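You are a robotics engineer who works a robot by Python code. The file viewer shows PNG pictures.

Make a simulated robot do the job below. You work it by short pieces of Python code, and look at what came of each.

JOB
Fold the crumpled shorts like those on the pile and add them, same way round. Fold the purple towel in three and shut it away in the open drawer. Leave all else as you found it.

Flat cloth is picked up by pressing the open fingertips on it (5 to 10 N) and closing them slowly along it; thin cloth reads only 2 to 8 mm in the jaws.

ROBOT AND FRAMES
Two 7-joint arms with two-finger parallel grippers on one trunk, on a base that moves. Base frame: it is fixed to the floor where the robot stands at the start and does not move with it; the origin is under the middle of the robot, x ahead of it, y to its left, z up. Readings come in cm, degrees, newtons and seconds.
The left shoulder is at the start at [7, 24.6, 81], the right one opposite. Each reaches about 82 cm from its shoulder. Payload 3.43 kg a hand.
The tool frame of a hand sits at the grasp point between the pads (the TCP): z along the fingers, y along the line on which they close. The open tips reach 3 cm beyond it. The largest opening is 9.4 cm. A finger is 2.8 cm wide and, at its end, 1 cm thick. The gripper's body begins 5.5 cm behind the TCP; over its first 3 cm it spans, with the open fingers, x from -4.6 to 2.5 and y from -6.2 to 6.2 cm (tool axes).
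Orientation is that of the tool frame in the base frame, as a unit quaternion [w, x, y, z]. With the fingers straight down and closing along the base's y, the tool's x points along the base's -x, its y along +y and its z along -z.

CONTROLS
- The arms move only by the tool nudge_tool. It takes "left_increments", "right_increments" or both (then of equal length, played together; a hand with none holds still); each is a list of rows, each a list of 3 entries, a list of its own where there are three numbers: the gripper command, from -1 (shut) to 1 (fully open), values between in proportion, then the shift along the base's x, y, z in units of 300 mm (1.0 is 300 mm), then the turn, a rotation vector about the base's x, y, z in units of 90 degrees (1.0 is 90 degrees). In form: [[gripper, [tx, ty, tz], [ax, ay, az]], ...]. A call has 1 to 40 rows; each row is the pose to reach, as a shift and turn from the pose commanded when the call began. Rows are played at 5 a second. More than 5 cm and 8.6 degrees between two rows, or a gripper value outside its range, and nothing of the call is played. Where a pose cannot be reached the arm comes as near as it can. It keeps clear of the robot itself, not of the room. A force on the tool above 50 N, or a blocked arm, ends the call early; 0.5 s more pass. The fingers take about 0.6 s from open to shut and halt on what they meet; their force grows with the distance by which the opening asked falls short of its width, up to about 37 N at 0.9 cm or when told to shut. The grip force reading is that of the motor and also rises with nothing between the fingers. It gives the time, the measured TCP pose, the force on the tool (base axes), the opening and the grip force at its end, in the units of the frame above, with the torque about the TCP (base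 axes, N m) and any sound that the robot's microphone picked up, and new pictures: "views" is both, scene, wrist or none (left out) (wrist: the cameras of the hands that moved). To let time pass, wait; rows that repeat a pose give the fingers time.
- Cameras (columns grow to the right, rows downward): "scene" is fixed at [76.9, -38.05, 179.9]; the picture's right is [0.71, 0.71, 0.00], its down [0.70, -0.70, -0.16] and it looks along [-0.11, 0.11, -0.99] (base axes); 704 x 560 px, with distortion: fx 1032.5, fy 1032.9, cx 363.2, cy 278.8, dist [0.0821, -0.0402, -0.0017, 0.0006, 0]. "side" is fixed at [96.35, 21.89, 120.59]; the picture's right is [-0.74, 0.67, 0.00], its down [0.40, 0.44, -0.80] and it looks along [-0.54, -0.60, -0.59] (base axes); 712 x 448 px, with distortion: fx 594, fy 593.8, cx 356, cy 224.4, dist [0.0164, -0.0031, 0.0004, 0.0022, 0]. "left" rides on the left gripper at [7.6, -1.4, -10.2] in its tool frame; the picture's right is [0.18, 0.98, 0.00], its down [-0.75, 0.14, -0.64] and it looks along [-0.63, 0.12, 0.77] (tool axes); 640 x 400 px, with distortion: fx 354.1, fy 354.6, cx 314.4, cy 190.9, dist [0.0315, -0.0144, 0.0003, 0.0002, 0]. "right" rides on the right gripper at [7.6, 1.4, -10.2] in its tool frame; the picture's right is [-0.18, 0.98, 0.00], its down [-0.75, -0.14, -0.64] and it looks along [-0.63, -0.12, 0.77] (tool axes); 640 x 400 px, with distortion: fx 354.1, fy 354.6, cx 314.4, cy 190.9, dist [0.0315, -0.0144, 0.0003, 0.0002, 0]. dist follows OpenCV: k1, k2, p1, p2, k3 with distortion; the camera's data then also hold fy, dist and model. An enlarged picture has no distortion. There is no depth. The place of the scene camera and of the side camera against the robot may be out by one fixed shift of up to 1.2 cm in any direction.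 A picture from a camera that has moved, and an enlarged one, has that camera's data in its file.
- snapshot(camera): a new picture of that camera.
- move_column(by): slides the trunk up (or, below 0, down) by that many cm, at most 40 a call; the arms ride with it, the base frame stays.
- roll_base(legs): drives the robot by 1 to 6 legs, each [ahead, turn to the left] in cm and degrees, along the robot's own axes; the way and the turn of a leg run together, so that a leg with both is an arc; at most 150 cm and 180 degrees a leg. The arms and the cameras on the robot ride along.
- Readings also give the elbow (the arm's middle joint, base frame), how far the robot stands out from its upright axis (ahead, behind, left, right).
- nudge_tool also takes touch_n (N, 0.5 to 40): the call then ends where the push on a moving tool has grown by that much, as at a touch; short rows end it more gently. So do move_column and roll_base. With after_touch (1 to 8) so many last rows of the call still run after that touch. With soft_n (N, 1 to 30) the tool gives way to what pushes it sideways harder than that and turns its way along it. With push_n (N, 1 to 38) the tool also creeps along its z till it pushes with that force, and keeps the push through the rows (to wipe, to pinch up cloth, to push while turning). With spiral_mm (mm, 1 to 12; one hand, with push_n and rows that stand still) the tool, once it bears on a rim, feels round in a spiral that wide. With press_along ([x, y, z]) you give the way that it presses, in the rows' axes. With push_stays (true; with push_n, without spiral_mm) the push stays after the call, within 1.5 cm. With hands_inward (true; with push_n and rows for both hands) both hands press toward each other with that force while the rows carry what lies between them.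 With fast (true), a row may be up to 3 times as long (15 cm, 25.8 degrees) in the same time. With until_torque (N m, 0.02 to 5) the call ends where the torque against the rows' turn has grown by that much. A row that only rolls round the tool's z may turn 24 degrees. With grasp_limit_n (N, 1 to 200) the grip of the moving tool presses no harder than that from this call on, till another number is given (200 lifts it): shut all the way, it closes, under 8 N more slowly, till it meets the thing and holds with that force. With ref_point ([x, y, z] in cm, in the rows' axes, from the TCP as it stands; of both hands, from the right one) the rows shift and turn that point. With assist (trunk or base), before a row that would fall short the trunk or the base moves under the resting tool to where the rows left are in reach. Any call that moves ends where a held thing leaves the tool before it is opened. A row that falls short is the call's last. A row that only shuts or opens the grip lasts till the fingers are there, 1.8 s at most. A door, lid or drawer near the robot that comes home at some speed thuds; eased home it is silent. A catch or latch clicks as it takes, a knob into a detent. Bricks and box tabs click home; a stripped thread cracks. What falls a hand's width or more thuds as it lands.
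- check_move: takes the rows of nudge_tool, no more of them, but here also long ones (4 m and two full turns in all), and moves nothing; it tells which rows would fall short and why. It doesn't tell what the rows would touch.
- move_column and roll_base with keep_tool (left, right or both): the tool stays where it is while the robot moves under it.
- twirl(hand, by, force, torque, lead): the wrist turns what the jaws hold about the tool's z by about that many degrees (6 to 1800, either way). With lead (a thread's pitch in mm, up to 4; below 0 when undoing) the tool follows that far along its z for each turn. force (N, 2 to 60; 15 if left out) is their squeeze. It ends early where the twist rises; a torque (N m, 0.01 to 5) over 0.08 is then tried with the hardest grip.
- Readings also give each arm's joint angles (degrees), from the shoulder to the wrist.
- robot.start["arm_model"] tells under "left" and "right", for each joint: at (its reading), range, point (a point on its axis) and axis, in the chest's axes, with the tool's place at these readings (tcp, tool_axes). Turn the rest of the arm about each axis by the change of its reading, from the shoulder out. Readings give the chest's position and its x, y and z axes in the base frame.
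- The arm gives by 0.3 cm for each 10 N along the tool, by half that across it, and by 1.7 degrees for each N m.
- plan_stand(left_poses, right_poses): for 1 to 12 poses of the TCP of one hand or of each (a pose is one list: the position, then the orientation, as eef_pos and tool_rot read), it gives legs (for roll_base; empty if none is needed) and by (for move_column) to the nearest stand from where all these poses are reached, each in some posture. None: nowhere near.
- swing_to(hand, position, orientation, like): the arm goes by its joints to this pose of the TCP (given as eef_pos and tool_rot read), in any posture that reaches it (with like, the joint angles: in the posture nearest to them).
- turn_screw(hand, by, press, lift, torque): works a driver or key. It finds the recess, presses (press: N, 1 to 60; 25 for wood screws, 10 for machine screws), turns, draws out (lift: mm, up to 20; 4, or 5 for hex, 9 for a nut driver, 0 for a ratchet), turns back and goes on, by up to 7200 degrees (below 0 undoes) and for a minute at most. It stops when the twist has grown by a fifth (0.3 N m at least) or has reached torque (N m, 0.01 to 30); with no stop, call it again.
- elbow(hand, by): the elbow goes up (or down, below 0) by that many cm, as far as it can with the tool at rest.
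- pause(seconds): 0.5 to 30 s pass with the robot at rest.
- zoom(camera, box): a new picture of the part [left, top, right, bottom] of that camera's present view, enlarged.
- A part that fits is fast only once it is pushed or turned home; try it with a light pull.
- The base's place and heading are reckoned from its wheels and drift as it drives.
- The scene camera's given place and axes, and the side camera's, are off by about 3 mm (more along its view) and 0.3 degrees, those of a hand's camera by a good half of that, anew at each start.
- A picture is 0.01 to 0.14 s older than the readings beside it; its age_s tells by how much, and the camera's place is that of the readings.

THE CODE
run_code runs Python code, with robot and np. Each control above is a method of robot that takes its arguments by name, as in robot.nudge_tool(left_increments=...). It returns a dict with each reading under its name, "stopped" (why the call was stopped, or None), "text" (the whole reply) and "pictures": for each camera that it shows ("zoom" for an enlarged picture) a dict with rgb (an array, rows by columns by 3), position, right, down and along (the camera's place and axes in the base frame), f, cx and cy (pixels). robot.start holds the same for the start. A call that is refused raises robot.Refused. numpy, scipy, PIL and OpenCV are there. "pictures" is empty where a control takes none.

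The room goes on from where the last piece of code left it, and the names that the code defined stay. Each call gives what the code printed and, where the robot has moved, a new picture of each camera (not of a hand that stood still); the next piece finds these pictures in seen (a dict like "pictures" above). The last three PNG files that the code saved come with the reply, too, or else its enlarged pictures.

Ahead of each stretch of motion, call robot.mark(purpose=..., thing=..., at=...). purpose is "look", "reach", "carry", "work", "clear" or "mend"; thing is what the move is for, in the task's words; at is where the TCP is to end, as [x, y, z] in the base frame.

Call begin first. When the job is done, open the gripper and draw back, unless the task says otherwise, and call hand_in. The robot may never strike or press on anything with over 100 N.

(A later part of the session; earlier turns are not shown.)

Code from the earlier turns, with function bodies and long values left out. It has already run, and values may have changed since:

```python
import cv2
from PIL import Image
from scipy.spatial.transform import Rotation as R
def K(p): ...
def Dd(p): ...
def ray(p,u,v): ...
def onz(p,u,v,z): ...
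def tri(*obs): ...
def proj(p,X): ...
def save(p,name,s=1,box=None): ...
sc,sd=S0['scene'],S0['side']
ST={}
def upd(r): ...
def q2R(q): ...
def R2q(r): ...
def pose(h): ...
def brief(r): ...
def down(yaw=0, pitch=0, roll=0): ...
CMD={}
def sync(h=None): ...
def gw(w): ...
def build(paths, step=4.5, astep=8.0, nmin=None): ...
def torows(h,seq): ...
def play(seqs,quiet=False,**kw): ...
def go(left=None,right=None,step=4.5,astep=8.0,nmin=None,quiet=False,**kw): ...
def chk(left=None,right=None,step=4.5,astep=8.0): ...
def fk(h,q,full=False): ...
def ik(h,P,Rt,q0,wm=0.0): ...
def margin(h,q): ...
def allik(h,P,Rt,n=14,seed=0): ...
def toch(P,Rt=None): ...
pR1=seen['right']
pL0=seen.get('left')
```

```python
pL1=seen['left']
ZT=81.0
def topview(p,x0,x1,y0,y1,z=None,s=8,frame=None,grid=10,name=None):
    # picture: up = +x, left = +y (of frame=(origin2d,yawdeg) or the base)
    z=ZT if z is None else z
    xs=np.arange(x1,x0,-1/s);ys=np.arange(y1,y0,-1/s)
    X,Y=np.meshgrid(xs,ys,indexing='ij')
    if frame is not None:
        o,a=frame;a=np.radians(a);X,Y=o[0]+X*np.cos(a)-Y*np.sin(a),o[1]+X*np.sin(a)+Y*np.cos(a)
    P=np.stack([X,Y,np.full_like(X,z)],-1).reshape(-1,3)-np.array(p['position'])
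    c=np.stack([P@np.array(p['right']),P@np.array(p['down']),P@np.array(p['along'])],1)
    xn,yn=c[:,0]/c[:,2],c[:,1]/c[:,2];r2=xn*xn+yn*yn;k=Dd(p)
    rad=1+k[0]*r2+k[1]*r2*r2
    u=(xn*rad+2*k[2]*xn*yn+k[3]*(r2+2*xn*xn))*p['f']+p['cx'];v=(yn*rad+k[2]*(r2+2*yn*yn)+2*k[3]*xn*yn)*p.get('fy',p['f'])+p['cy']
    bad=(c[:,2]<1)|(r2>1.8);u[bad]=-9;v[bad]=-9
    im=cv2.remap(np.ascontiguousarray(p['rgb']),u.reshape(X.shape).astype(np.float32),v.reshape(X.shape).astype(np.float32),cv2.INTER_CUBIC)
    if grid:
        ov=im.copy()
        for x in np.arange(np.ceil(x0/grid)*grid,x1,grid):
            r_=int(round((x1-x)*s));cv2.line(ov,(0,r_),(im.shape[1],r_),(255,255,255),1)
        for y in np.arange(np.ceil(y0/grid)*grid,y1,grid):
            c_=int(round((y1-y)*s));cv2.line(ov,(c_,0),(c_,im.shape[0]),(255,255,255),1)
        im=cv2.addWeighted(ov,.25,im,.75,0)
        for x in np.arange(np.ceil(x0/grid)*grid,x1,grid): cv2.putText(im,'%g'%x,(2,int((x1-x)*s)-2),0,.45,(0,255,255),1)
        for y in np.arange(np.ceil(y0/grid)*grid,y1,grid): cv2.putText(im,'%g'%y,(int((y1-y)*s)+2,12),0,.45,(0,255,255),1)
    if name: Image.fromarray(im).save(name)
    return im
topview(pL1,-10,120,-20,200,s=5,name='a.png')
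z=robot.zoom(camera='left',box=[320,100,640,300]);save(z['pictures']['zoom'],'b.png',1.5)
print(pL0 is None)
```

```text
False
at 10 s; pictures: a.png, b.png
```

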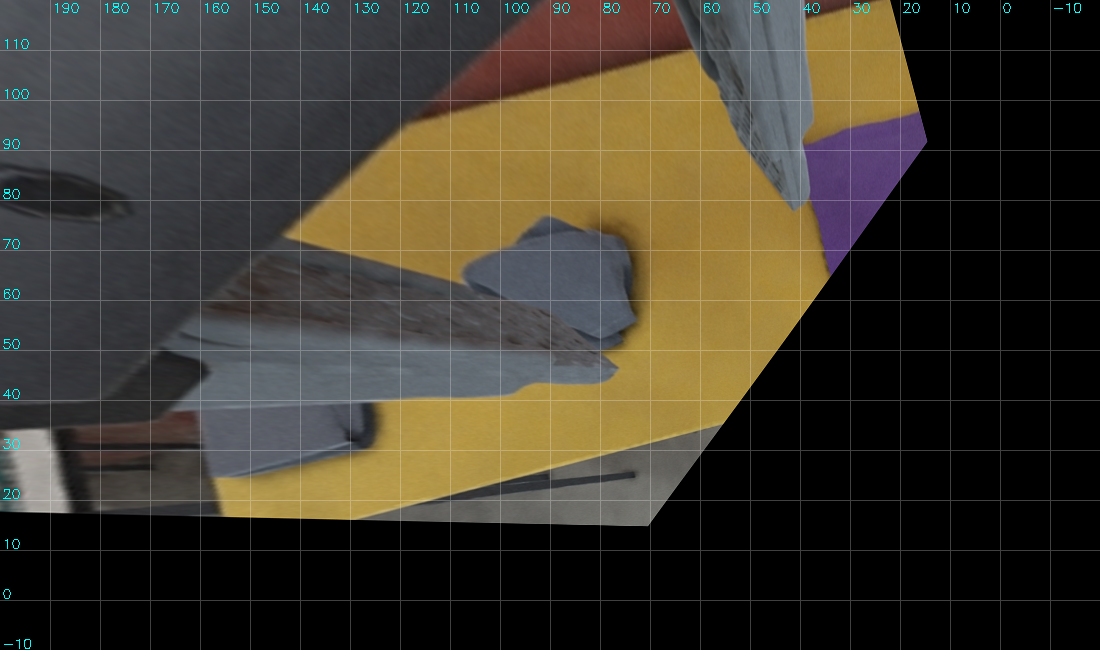

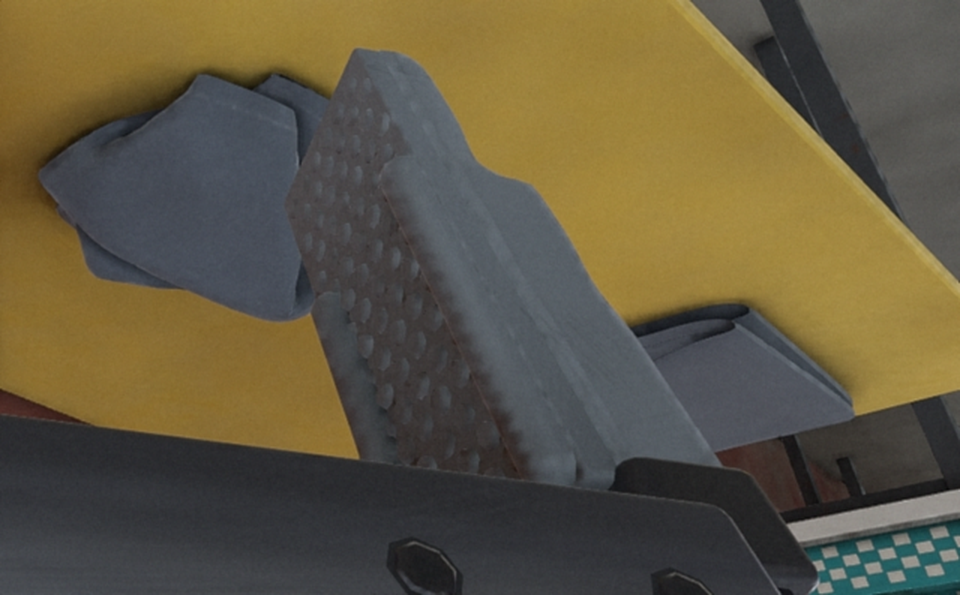

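```python
for uv in[(157,116),(267,116),(352,33)]: print([onz(sc,*uv,z) for z in(3,10)])
for uv in[(617,295),(695,62)]:
    o,d=ray(sd,*uv); print([ (o+d*(x-o[0])/d[0]) for x in(10,5,0,-5)])
for uv in[(576,192),(712,260)]:
    o,d=ray(sd,*uv); print([ (o+d*(x-o[0])/d[0]) for x in(15,12,10,5)])
def track(h,q,poses,wm=0.3):
    out=[]
    for P,Rt in poses:
        q,e=ik(h,np.array(P,float),Rt,q,wm=wm);out.append((q,e))
    return out
for h,s in(('right',-1),('left',1)):
    q=np.array([102,33,50,85,-56,-69,64.])
    for q,e in track(h,q,[([55-15*t,s*(20-5*t),-32+37*t],down(0)) for t in np.linspace(0,1,6)]): print(h,q.round(),round(e,2),margin(h,q).min().round())
```

```text
[array([ 10.18, -22.79,   3.  ]), array([ 12.82, -23.39,  10.  ])]
[array([23.92, -9.01,  3.  ]), array([ 26.01, -10.16,  10.  ])]
[array([23.73, 12.54,  3.  ]), array([25.83, 10.54, 10.  ])]
[array([10.  , -5.06, 47.55]), array([ 5.  , -6.62, 43.32]), array([-0.  , -8.18, 39.09]), array([-5.  , -9.74, 34.86])]
[array([10.  , -5.74, 90.1 ]), array([ 5.  , -7.34, 88.33]), array([ 0.  , -8.94, 86.57]), array([ -5.  , -10.54,  84.8 ])]
[array([ 15.  , -14.84,  66.81]), array([ 12.  , -16.2 ,  64.83]), array([ 10.  , -17.1 ,  63.51]), array([  5.  , -19.36,  60.2 ])]
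[array([15.  ,  6.94, 65.91]), array([12.  ,  6.39, 63.89]), array([10.  ,  6.03, 62.55]), array([ 5.  ,  5.11, 59.19])]
right [103.  33.  50.  85. -56. -69.  64.] 0.0 56.0
right [113.  38.  51.  98. -52. -77.  71.] 0.0 46.0
right [121.  42.  56. 106. -45. -87.  79.] 0.0 38.0
right [127.  45.  63. 110. -35. -99.  87.] 0.0 34.0
right [ 133.   46.   69.  111.  -23. -111.   95.] 0.0 33.0
right [ 140.   44.   74.  107.   -8. -122.  104.] 0.0 30.0
left [103.  33.  50.  85. -56. -69.  64.] 0.0 56.0
left [113.  38.  51.  98. -52. -77.  71.] 0.0 46.0
left [121.  42.  56. 106. -45. -87.  79.] 0.0 38.0
left [127.  45.  63. 110. -35. -99.  87.] 0.0 34.0
left [ 133.   46.   69.  111.  -23. -111.   95.] 0.0 33.0
left [ 140.   44.   74.  107.   -8. -122.  104.] 0.0 30.0
at 10 s; pictures: none, as the robot has not moved
```

```python
TO=np.array([52.8,-5.3]);TA=15.0
def T2B(u,v,z=None):
    a=np.radians(TA);p=TO+np.array([u*np.cos(a)-v*np.sin(a),u*np.sin(a)+v*np.cos(a)])
    return p if z is None else np.r_[p,z]
def B2T(p):
    a=np.radians(TA);d=np.array(p[:2],float)-TO
    return np.r_[d[0]*np.cos(a)+d[1]*np.sin(a),-d[0]*np.sin(a)+d[1]*np.cos(a),list(p[2:])]
# table edge check from the left picture
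print([B2T(onz(pL1,*uv,81)) for uv in[(460,2),(550,97),(638,188),(606,238),(5,108),(340,240)]])
print('stand',T2B(-23,102))
for h,P,Rt in(('left',[33,32,116],down(0,0)),('right',[38,-12,120],down(5,0))):
    q=np.array([102,33,50,85,-56,-69,64.])
    p_,r_=toch(P,Rt);p0=np.array([55,20*(1 if h=='left' else -1),-32])
    for q,e in track(h,q,[(p0+(p_-p0)*t,r_) for t in np.linspace(0,1,6)]): pass
    print(h,q.round(),e,margin(h,q).min())
    globals()['q_'+h]=q
```

```text
[array([-1.47, 64.14, 81.  ]), array([-1.21, 92.15, 81.  ]), array([ -0.91, 137.46,  81.  ]), array([ 14.46, 162.59,  81.  ]), array([72.4 ,  9.97, 81.  ]), array([ 73.29, 105.27,  81.  ])]
stand [ 4.18 87.27]
left [ 134.   85.   81.  129.   -2. -150.  111.] 0.007356685993836452 14.043848374285517
right [ 138.   42.   76.  112.  -11. -117.  102.] 0.0016428892407446677 31.984316243683736
at 10 s; pictures: none, as the robot has not moved
```

```python
robot.mark(purpose='reach',thing='the crumpled shorts',at=[38,-12,120])
r=upd(robot.swing_to(hand='right',position=[38,-12,120],orientation=R2q(down(5,0)),like=[float(x) for x in q_right]));brief(r)
robot.mark(purpose='look',thing='the pile',at=[42,28,116])
r=upd(robot.swing_to(hand='left',position=[42,28,116],orientation=R2q(down(10,0)),like=[135,60,75,115,-15,-130,110]));brief(r)
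sync()
tg=T2B(-42,102);b=np.array(ST['robot x, y, heading']);d=tg-b[:2];hd=np.degrees(np.arctan2(d[1],d[0]));print(tg,hd,np.linalg.norm(d))
```

```text
stopped: None t 14.0 base [0.17, -0.27, 0.1] chest [0.02, 0.01, 116.96]
left [37.97, 30.03, 126.07] [0.146, -0.355, 0.922, 0.055] F [-0.4, -0.4, -0.3] w 9.4 ff 0.1 elb [13.0, 49.3, 131.2] J [162.6, 63.1, 59.8, 116.5, 59.3, 141.3, -146.9]
right [38.03, -11.95, 119.97] [-0.001, -0.044, 0.999, 0.0] F [0.0, 0.6, -0.1] w 9.4 ff 0.1 elb [22.2, -41.3, 135.3] J [142.7, 40.6, 71.2, 111.7, -10.4, -113.6, 97.8]
stopped: None t 20.1 base [0.17, -0.27, 0.1] chest [0.01, 0.01, 116.93]
left [42.0, 27.99, 115.96] [0.0, -0.086, 0.996, -0.002] F [-0.5, -0.1, -0.8] w 9.4 ff 0.0 elb [18.3, 50.0, 125.7] J [131.1, 66.2, 74.3, 113.2, -18.6, -130.7, 105.0]
right [38.01, -11.94, 119.96] [-0.001, -0.045, 0.999, 0.0] F [0.0, 0.3, 0.3] w 9.4 ff 0.1 elb [22.2, -41.3, 135.3] J [142.7, 40.5, 71.1, 111.7, -10.3, -113.6, 97.8]
[-14.17  82.35] 99.8449599321994 83.85893843820702
at 20 s; pictures: scene, right, left, side
```

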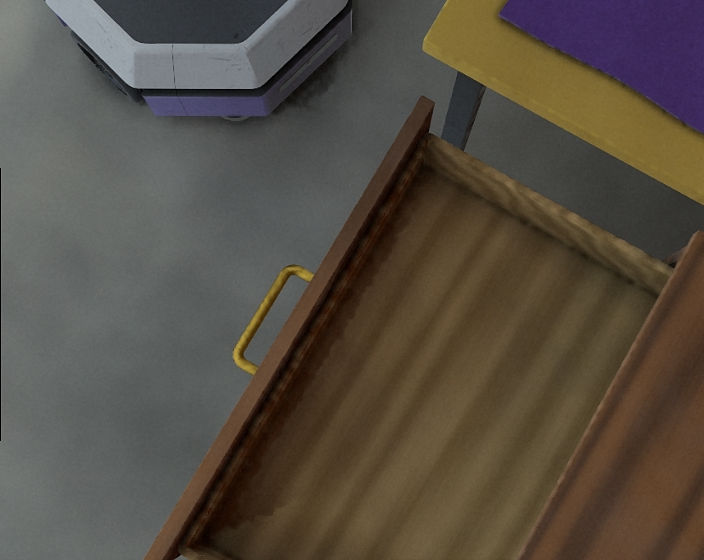

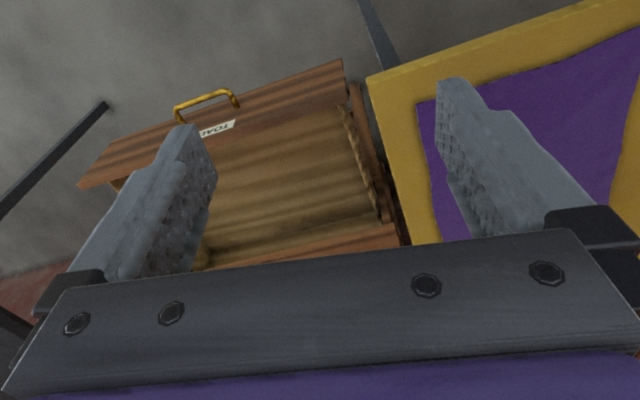

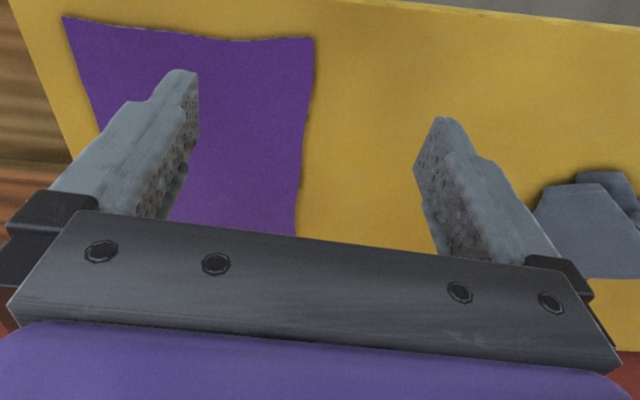

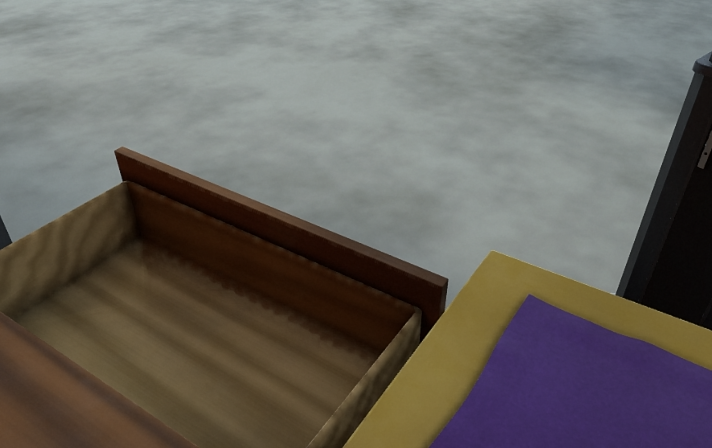

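```python
pL2,pR2=seen['left'],seen['right']
print('towel corner',tri((pL2,62,17),(pR2,417,103),(pL0,327,97)), 'table corner',tri((pR2,366,77),(pL0,281,54)))
print('towel corner2',tri((pL2,314,37),(pL0,547,76)))
robot.mark(purpose='reach',thing='the crumpled shorts',at=[25,80,120])
r=upd(robot.roll_base(legs=[[0,99.7]]));brief(r);sync()
```

```text
towel corner (array([55.52,  1.52, 81.08]), [0.06, 0.21, 0.25]) table corner (array([51.09, -5.75, 80.36]), [0.03, 0.03])
towel corner2 (array([47.49, 29.87, 80.29]), [0.09, 0.09])
stopped: None t 25.1 base [0.17, -0.03, 100.0] chest [-0.02, 0.01, 116.93]
left [-34.93, 36.45, 115.95] [-0.001, 0.819, -0.574, 0.001] F [0.3, -0.4, -0.3] w 9.4 ff 0.1 elb [-52.4, 9.2, 125.8] J [131.4, 66.3, 74.0, 113.2, -18.6, -130.6, 104.9]
right [5.17, 39.51, 119.98] [0.0, 0.794, -0.608, 0.001] F [-0.2, -0.1, 0.0] w 9.4 ff 0.0 elb [36.9, 29.0, 135.3] J [142.9, 40.6, 71.0, 111.7, -10.3, -113.6, 97.7]
at 25 s; pictures: scene, right, left, side
```

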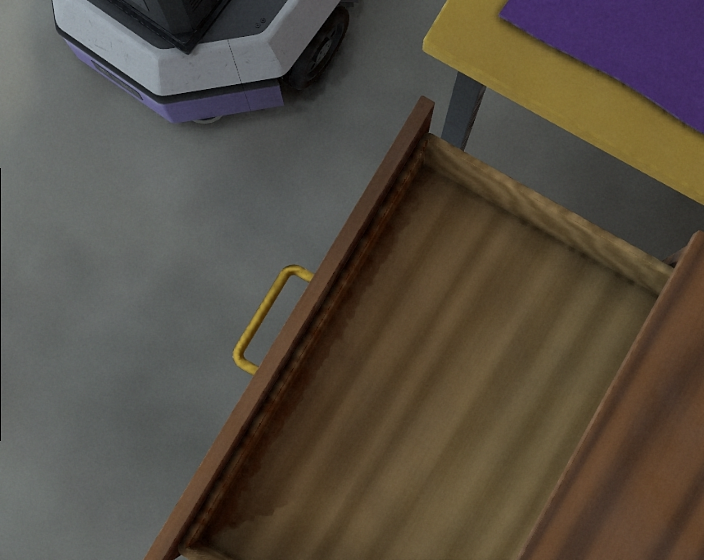

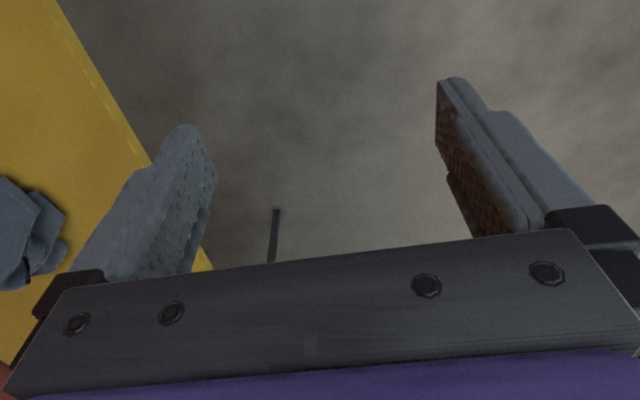

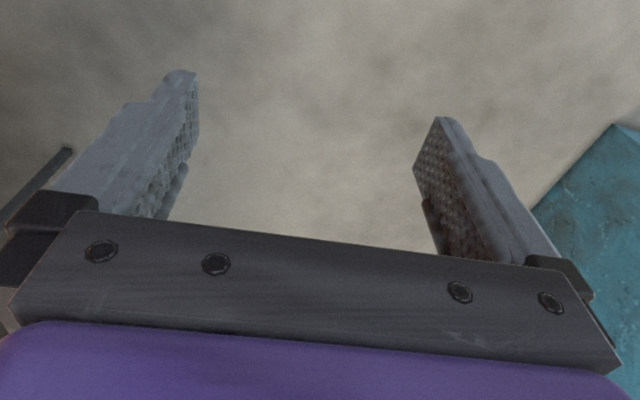

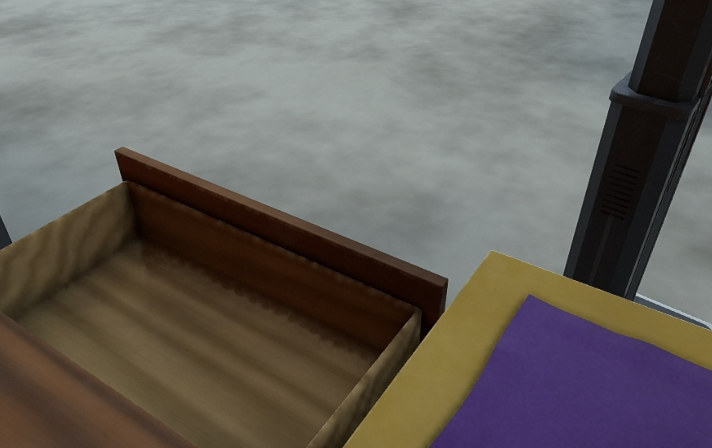

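```python
pl,pr=seen['left'],seen['right']
print('teal foot',onz(pl,613,124,0),onz(pl,535,205,0),'leg',onz(pl,68,149,0),onz(pr,276,210,0),B2T(onz(pr,276,210,0)))
```

```text
teal foot [-168.39   30.86   -0.  ] [-178.89   74.74    0.  ] leg [ 15.89 153.6    0.  ] [ 15.41 153.85   0.  ] [  5.07 163.4    0.  ]
at 25 s; pictures: none, as the robot has not moved
```

```python
r=upd(robot.roll_base(legs=[[83.6,0],[0,-85]]));brief(r);sync()
```

```text
stopped: None t 33.3 base [-15.07, 82.49, 16.2] chest [-14.88, 82.31, 116.93]
left [17.51, 120.97, 115.97] [0.0, -0.226, 0.974, -0.002] F [0.1, 0.0, -0.3] w 9.4 ff 0.1 elb [-11.4, 135.4, 125.8] J [131.6, 66.4, 73.8, 113.3, -18.6, -130.6, 104.8]
right [24.97, 81.38, 119.94] [-0.001, -0.185, 0.983, 0.0] F [-0.2, -0.2, 0.5] w 9.4 ff 0.0 elb [17.9, 48.7, 135.3] J [142.9, 40.7, 70.9, 111.8, -10.3, -113.6, 97.6]
at 33 s; pictures: scene, right, left, side
```

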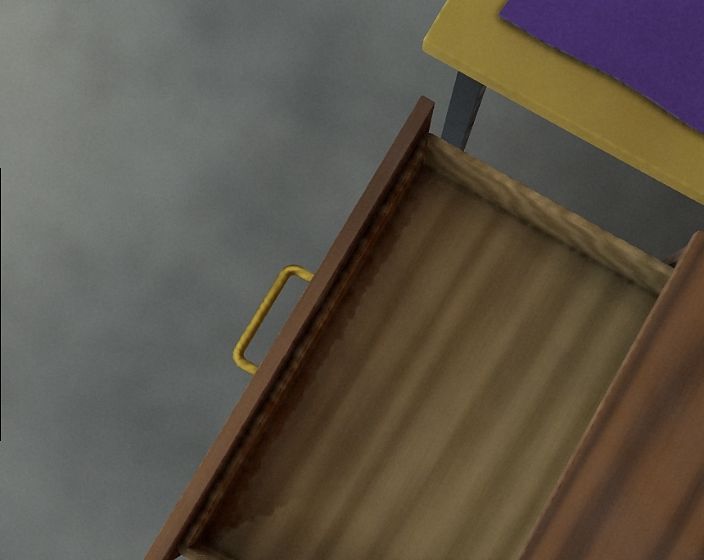

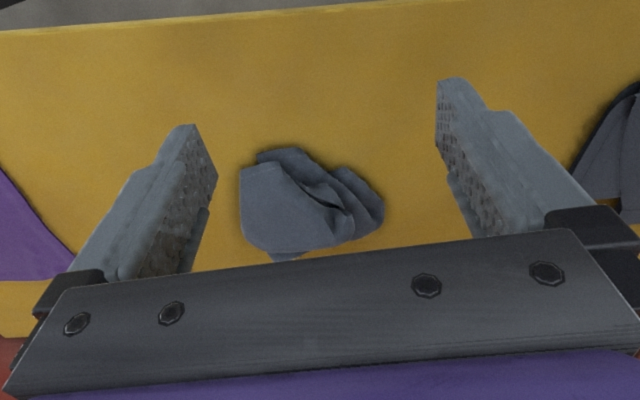

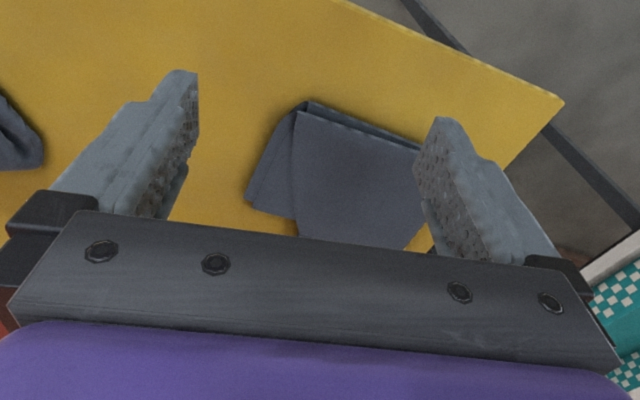

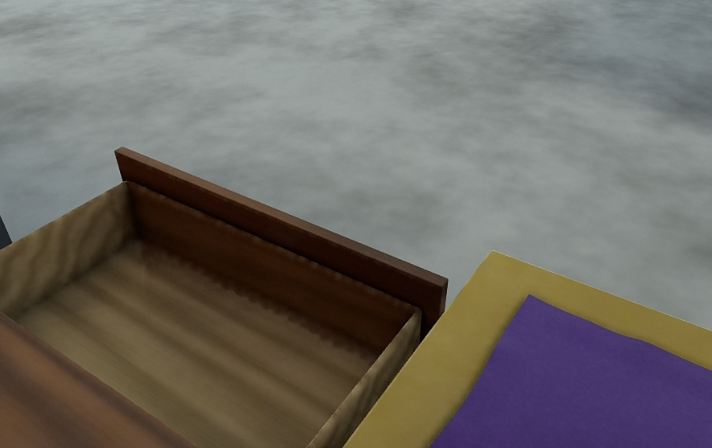

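```python
pL3,pR3=seen['left'],seen['right']
ZT=80.4
def zm(cam,box,name,s=1.5,flip=True,gain=1.6):
    z=robot.zoom(camera=cam,box=box)['pictures']['zoom']
    im=np.clip(z['rgb'].astype(float)*gain,0,255).astype(np.uint8)
    save(im[::-1,::-1] if flip else im,name,s);return z
zL3=zm('left',[225,85,455,265],'a.png',1.8,False);zR3=zm('right',[220,130,400,275],'b.png',1.6,False)
a=topview(pL3,-10,70,115,175,s=8,frame=(TO,TA));b=topview(pR3,-10,70,45,115,s=8,frame=(TO,TA))
save(np.hstack([a,b]),'c.png')
print([B2T(onz(pR3,*uv,ZT)) for uv in[(2,31),(200,15),(380,1)]],[B2T(onz(pL3,*uv,ZT)) for uv in[(345,1),(565,101),(505,169)]])
```

```text
[array([-1.17, 49.45, 80.4 ]), array([-1.29, 75.92, 80.4 ]), array([-1.2 , 98.96, 80.4 ])] [array([ -1.02, 134.98,  80.4 ]), array([ -0.86, 168.18,  80.4 ]), array([ 11.37, 168.6 ,  80.4 ])]
at 33 s; pictures: a.png, b.png, c.png
```

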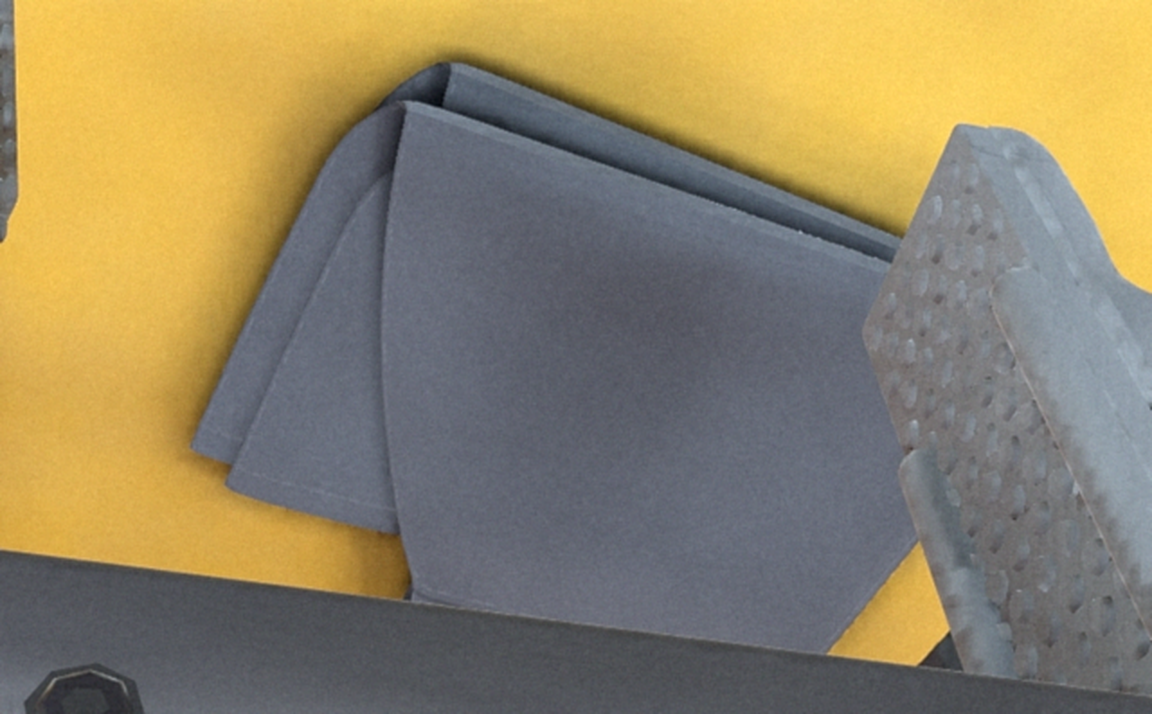

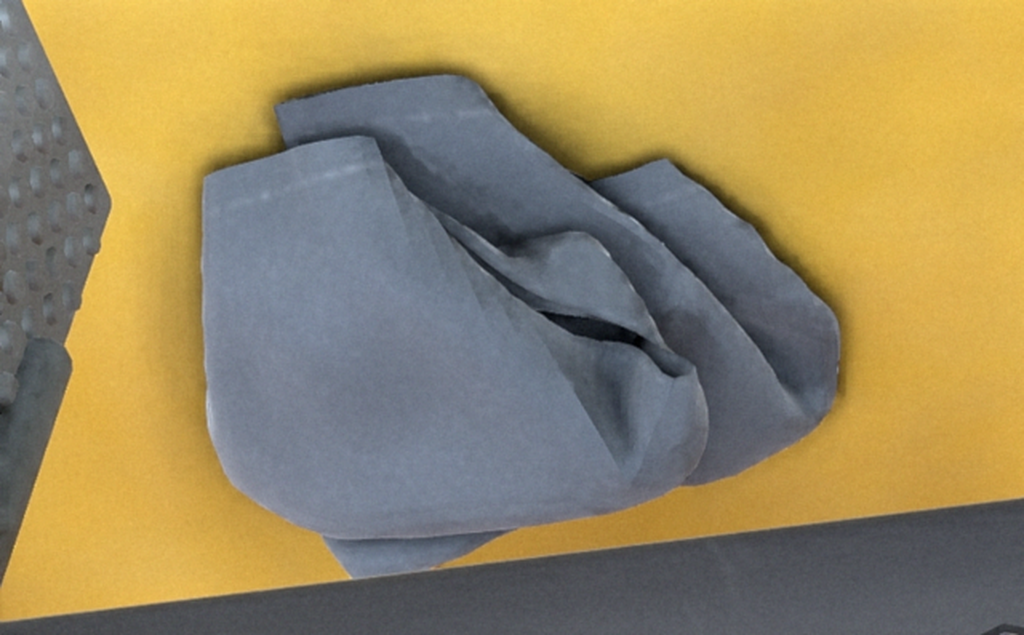

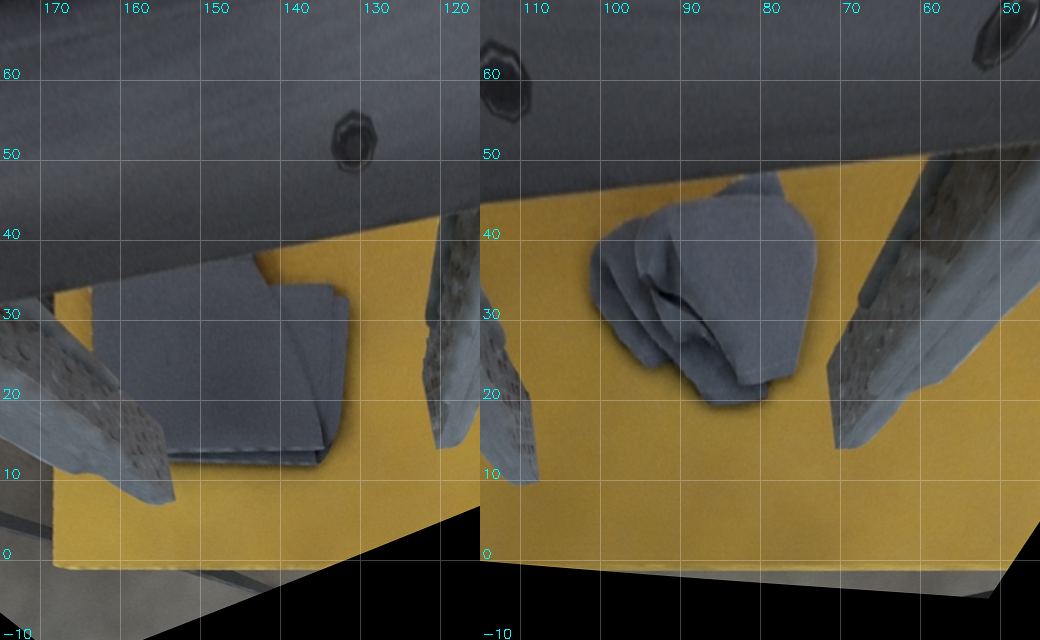

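```python
print(B2T(ST['chest position']))
r=upd(robot.roll_base(legs=[[19,-1.2]]));brief(r);sync()
print(B2T(ST['chest position']))
```

```text
[-42.7  102.14 116.93]
stopped: None t 35.0 base [3.04, 87.44, 14.9] chest [2.84, 87.2, 116.94]
left [36.03, 125.18, 116.13] [0.002, -0.216, 0.976, -0.001] F [-1.1, -0.6, -0.4] w 9.4 ff 0.2 elb [7.7, 140.3, 125.8] J [131.7, 66.3, 73.8, 113.2, -18.6, -130.6, 104.8]
right [42.64, 85.45, 120.07] [0.001, -0.175, 0.985, 0.0] F [-0.2, -0.4, 0.0] w 9.4 ff 0.1 elb [35.3, 53.09, 135.3] J [143.0, 40.7, 70.9, 111.8, -10.3, -113.6, 97.6]
[-24.32 102.28 116.94]
at 35 s; pictures: scene, right, left, side
```

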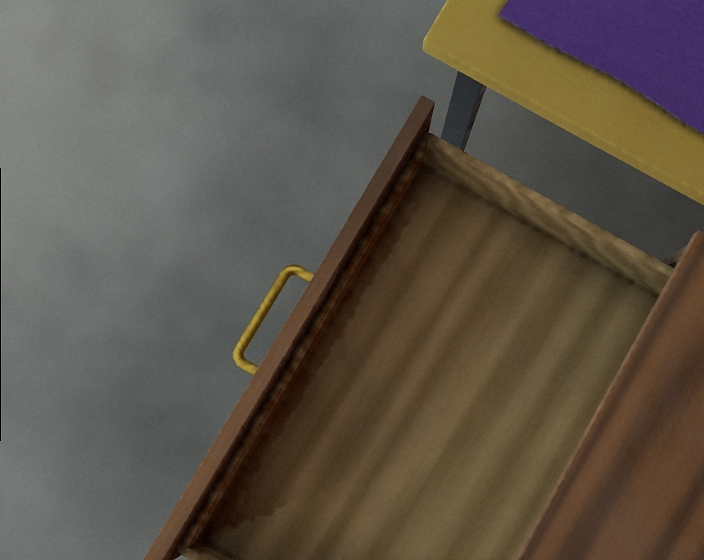

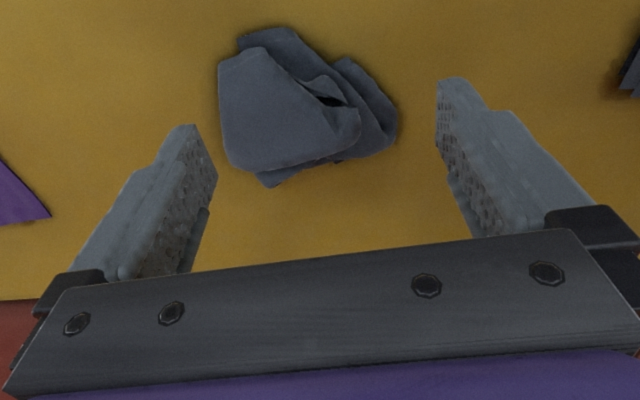

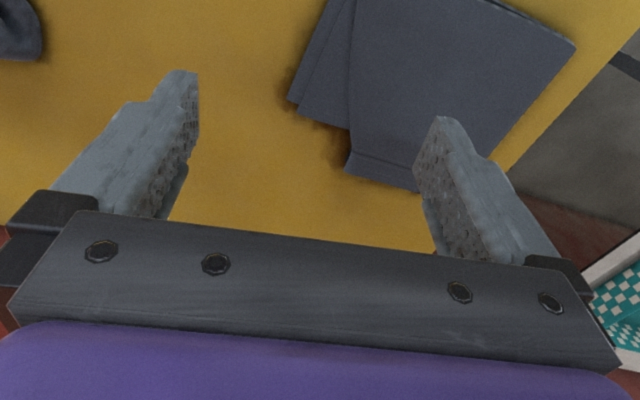

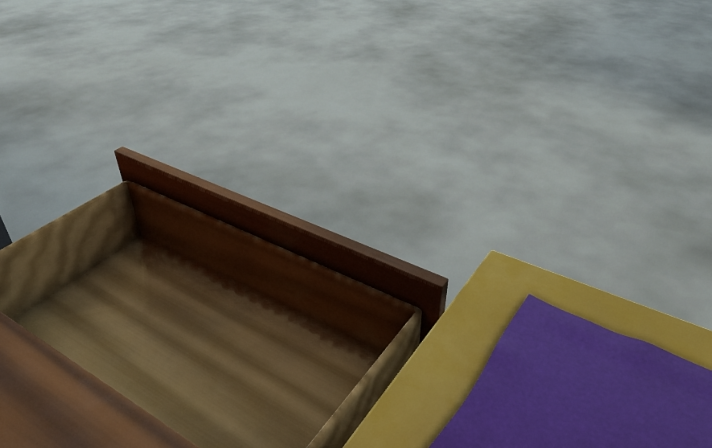

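```python
pL4,pR4=seen['left'],seen['right']
zL4=zm('left',[270,0,590,210],'a.png',2,False);zR4=zm('right',[200,15,420,200],'b.png',2,False)
zL4b=zm('left',[275,70,435,200],'c.png',2,False)
for z in(zL3,zR3,zL4,zR4,zL4b): print(z['rgb'].shape,z['f'],z['cx'],z['cy'])
```

```text
(397, 640, 3) 783.4 263.8 233.3
(397, 640, 3) 971.8 331.9 166.8
(397, 640, 3) 674.7 103.3 360.5
(397, 640, 3) 765.0 329.4 377.0
(397, 640, 3) 1085.7 196.1 368.8
at 35 s; pictures: a.png, b.png, c.png
```

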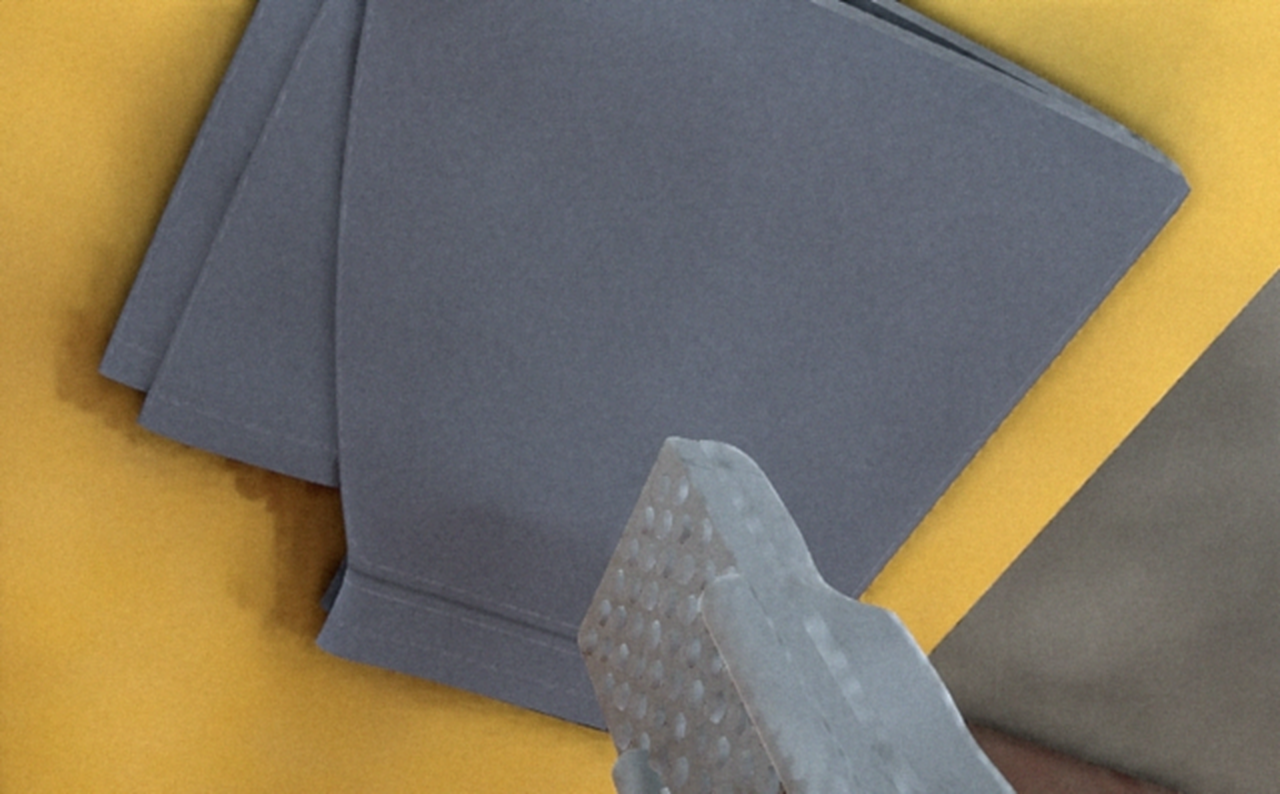

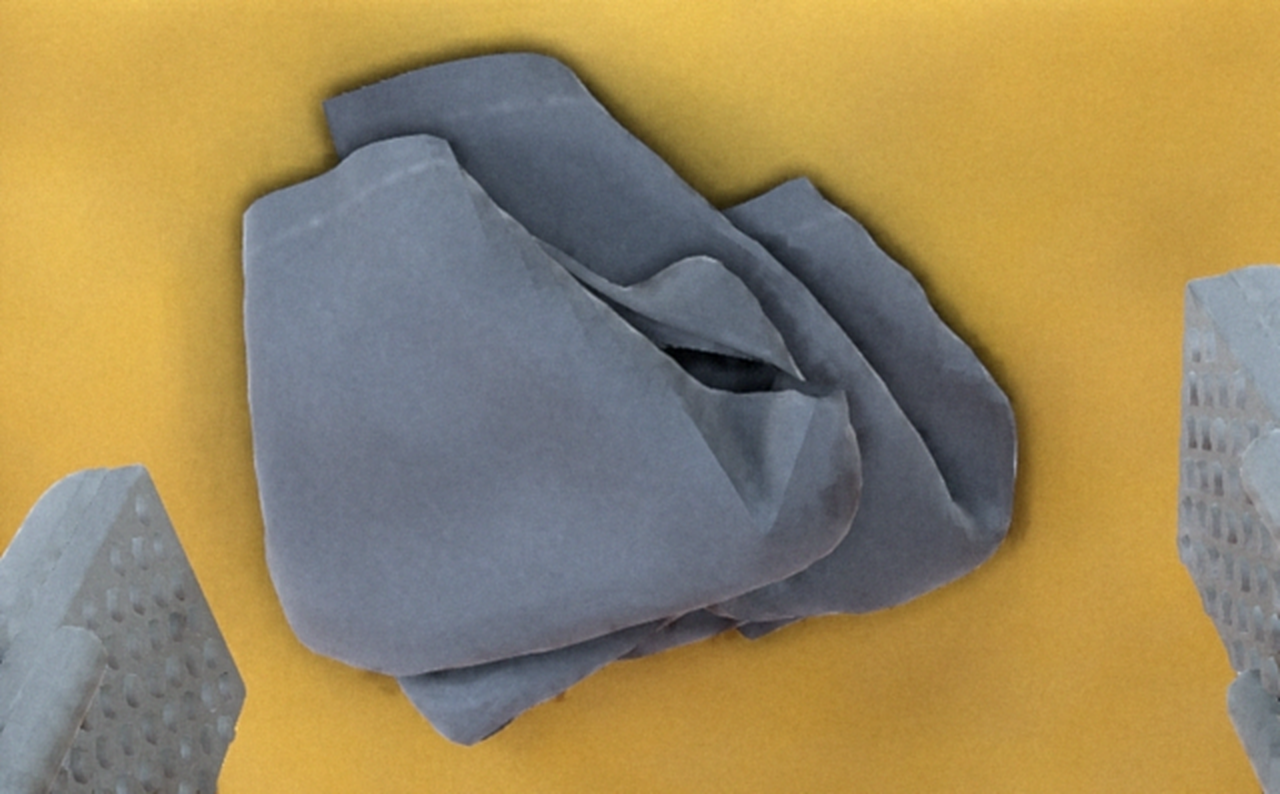

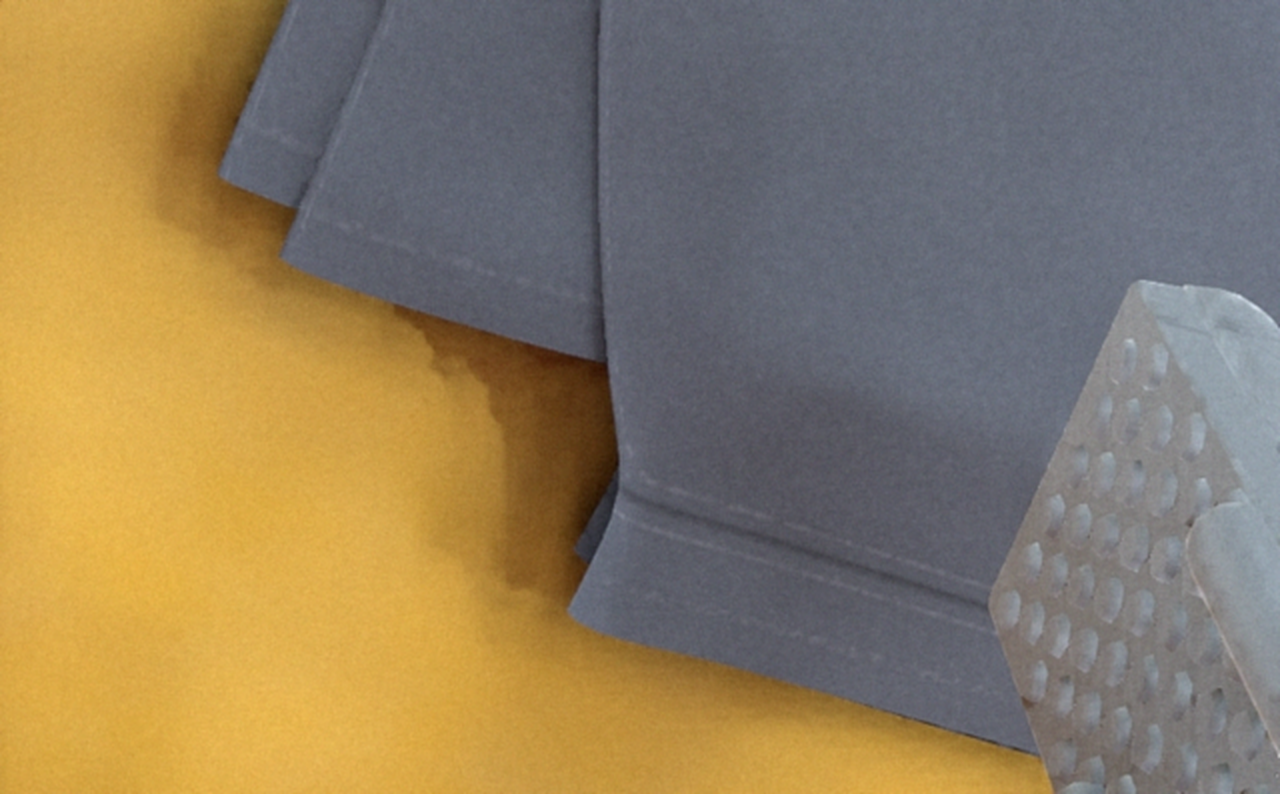

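```python
def T3(*obs):
    x,e=tri(*obs);return B2T(x),e
print('upper hem corner',T3((zL3,228/1.8,486/1.8),(zL4,140/2,420/2)))
print('lower hem corner',T3((zL3,191/1.8,447/1.8),(zL4,99/2,374/2)))
print('waist seam',T3((zL3,412/1.8,592/1.8),(zL4,348/2,565/2)))
for z in(83,84,85,86):
    print(z,'waist corner',B2T(onz(zL4,317/2,644/2,z)),'fold left',B2T(onz(zL4,1190/2,189/2,z)),'left edge',B2T(onz(zL4,862/2,596/2,z)),'fold right',B2T(onz(zL3,405/1.8,101/1.8,z)),B2T(onz(pL3,424,146,z)))
print('heap')
for n,a,b in(('top hem corner',(204,178),(245,211)),('lower hem corner',(276,105),(322,101)),('third',(666,158),(805,178)),('top hem fold',(376,138),(446,139)),('hole',(540,313),(666,348)),('left bend',(838,340),(1015,440))):
    print(n,T3((zR3,a[0]/1.6,a[1]/1.6),(zR4,b[0]/2,b[1]/2)))
a=topview(zL4,0,50,120,175,z=84,s=12,frame=(TO,TA));b=topview(zL3,0,50,120,175,z=84,s=12,frame=(TO,TA))
save(np.clip(np.hstack([a,b])*1.5,0,255),'a.png')
b=topview(zR4,10,55,65,110,z=82,s=20,frame=(TO,TA),grid=5)
save(np.clip(b*1.7,0,255),'b.png')
```

```text
upper hem corner (array([ 32.36, 133.32,  82.55]), [0.03, 0.03])
lower hem corner (array([ 31.6 , 131.45,  81.7 ]), [0.02, 0.02])
waist seam (array([ 35.1 , 142.6 ,  82.99]), [0.02, 0.02])
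83 waist corner [ 38.96 143.02  83.  ] fold left [ 12.95 161.52  83.  ] left edge [ 29.36 161.84  83.  ] fold right [ 12.75 134.15  83.  ] [ 11.22 152.92  83.  ]
84 waist corner [ 38.29 142.66  84.  ] fold left [ 12.88 160.74  84.  ] left edge [ 28.92 161.05  84.  ] fold right [ 12.25 134.02  84.  ] [ 10.76 152.35  84.  ]
85 waist corner [ 37.63 142.31  85.  ] fold left [ 12.82 159.96  85.  ] left edge [ 28.47 160.27  85.  ] fold right [ 11.76 133.88  85.  ] [ 10.3  151.78  85.  ]
86 waist corner [ 36.97 141.96  86.  ] fold left [ 12.76 159.18  86.  ] left edge [ 28.03 159.48  86.  ] fold right [ 11.26 133.75  86.  ] [  9.83 151.21  86.  ]
heap
top hem corner (array([22.66, 76.18, 81.72]), [0.01, 0.01])
lower hem corner (array([19.61, 79.46, 81.58]), [0.08, 0.08])
third (array([23.59, 94.07, 80.95]), [0.02, 0.02])
top hem fold (array([20.86, 83.14, 82.33]), [0.07, 0.07])
hole (array([26.32, 89.14, 86.55]), [0.18, 0.18])
left bend (array([ 33.5, 101.2,  81.2]), [0.01, 0.01])
at 35 s; pictures: a.png, b.png
```

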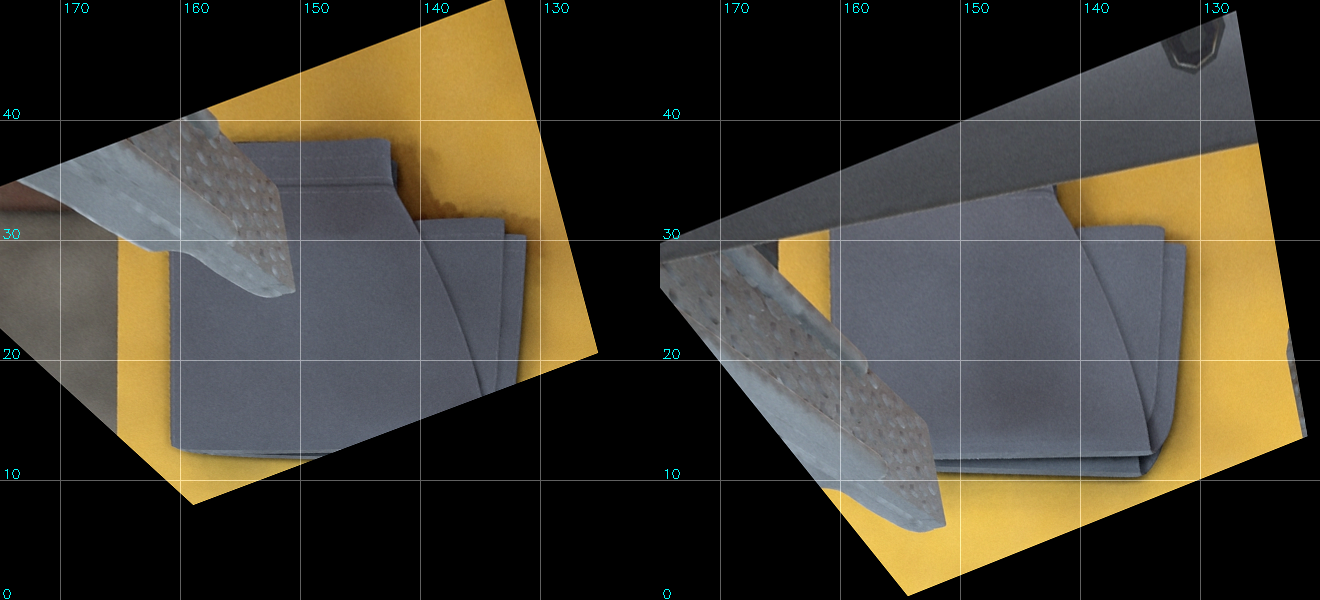

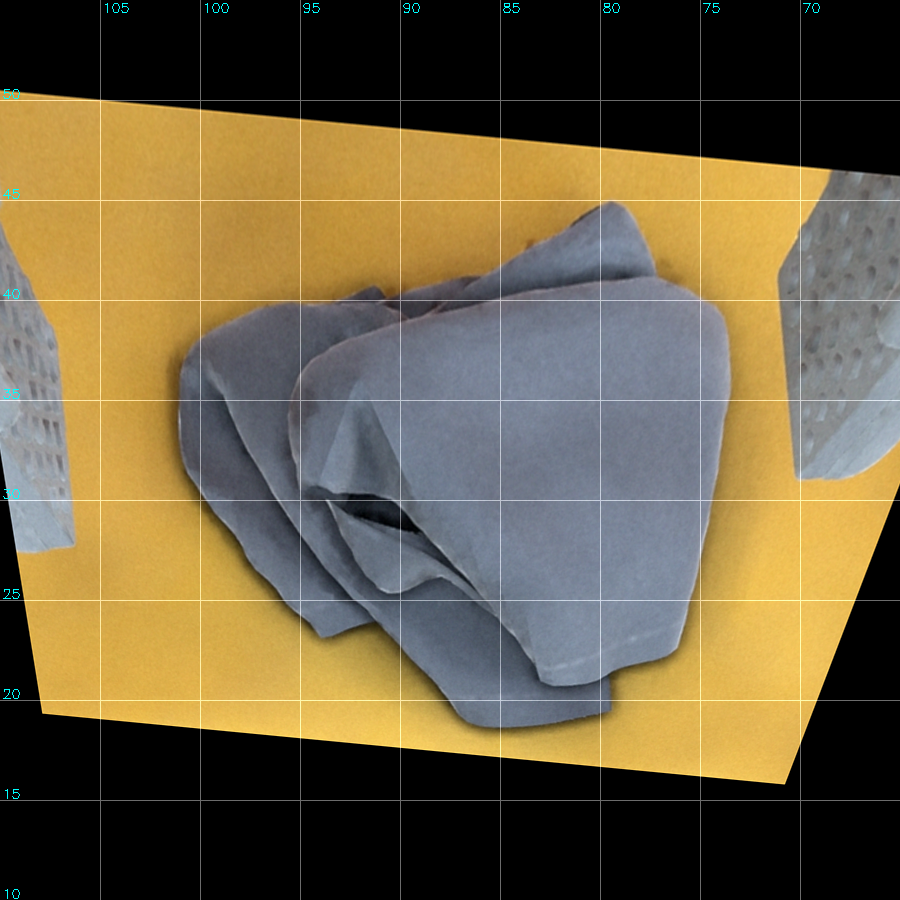

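```python
def tp(u,v,z): return T2B(u,v,z)
def td(yaw=0,pitch=0,roll=0): return down(TA+yaw,pitch,roll)
def tdl(yaw=0,lean=0,leandir=0):
    # yaw of the jaws, and fingertips swung by lean toward leandir (table frame, 0 = +u, 90 = +v)
    a=np.radians(TA+leandir); ax=np.array([np.sin(a),-np.cos(a),0])
    return R.from_rotvec(ax*np.radians(lean))*down(TA+yaw)
def sim(h,wps,q=None,n=4,show=True):
    q=np.array(ST[h+'_joint angles']) if q is None else q
    p0,r0=CMD[h]
    for w in wps:
        P,Rt=np.array(w[0],float),w[1];dv=(Rt*r0.inv()).as_rotvec()
        res=track(h,q,[toch(p0+(P-p0)*t,R.from_rotvec(dv*t)*r0) for t in np.linspace(0,1,n+1)[1:]])
        q=res[-1][0];p0,r0=P,Rt
        if show: print(h,B2T(P),q.round(),'err %.2f'%max(e for _,e in res),'margin %.0f'%min(margin(h,a).min() for a,_ in res))
    return q
for yaw in(90,60,-90):
    print(yaw);sim('right',[(tp(25.6,77.4,103),td(yaw)),(tp(25.6,77.4,83.4),td(yaw)),(tp(22,70,110),td(yaw))])
print(np.array(tdl(0,30,0).as_matrix())[:,2])
```

```text
90
right [ 25.6  77.4 103. ] [ 115.   55.   67.  104.  -44. -103.  -12.] err 0.00 margin 31
right [25.6 77.4 83.4] [ 99.  48.  54.  99. -68. -71. -22.] err 0.00 margin 39
right [ 22.  70. 110.] [ 128.   68.   66.  108.  -33. -119.  -12.] err 0.00 margin 34
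60
right [ 25.6  77.4 103. ] [ 116.   55.   66.  104.  -44. -102.   17.] err 0.00 margin 31
right [25.6 77.4 83.4] [ 99.  48.  54.  99. -68. -71.   8.] err 0.00 margin 39
right [ 22.  70. 110.] [ 128.   68.   66.  108.  -33. -119.   18.] err 0.00 margin 34
-90
right [ 25.6  77.4 103. ] [146.  33.  25. 104. -27. -72. 143.] err 0.00 margin 24
right [25.6 77.4 83.4] [124.   9.   6.  99. -14. -32. 114.] err 0.00 margin 26
right [ 22.  70. 110.] [167.   9.  -7. 108.  11. -68. 104.] err 0.00 margin 3
[ 0.48  0.13 -0.87]
at 35 s; pictures: none, as the robot has not moved
```

```python
robot.mark(purpose='reach',thing='hem corner of the shorts',at=tp(25.6,77.4,83.6).tolist())
r=go(right=[(tp(26,76,100),td(90),gw(7))])
pR5=seen['right']
```

```text
stopped: None t 37.9 base [3.06, 87.45, 14.9] chest [3.17, 87.3, 116.92]
left [36.33, 125.32, 115.98] [0.0, -0.216, 0.976, -0.002] F [-0.4, 0.0, 0.3] w 9.4 ff 0.0 elb [7.7, 140.3, 125.8] J [131.7, 66.3, 73.8, 113.2, -18.5, -130.6, 104.8]
right [58.55, 74.93, 99.9] [0.0, 0.793, -0.609, 0.002] F [-0.7, 0.3, 0.3] w 7.0 ff 0.1 elb [39.2, 47.5, 119.3] J [99.2, 58.6, 82.1, 103.9, -51.0, -108.0, -10.4]
at 38 s; pictures: scene, right, left, side
```

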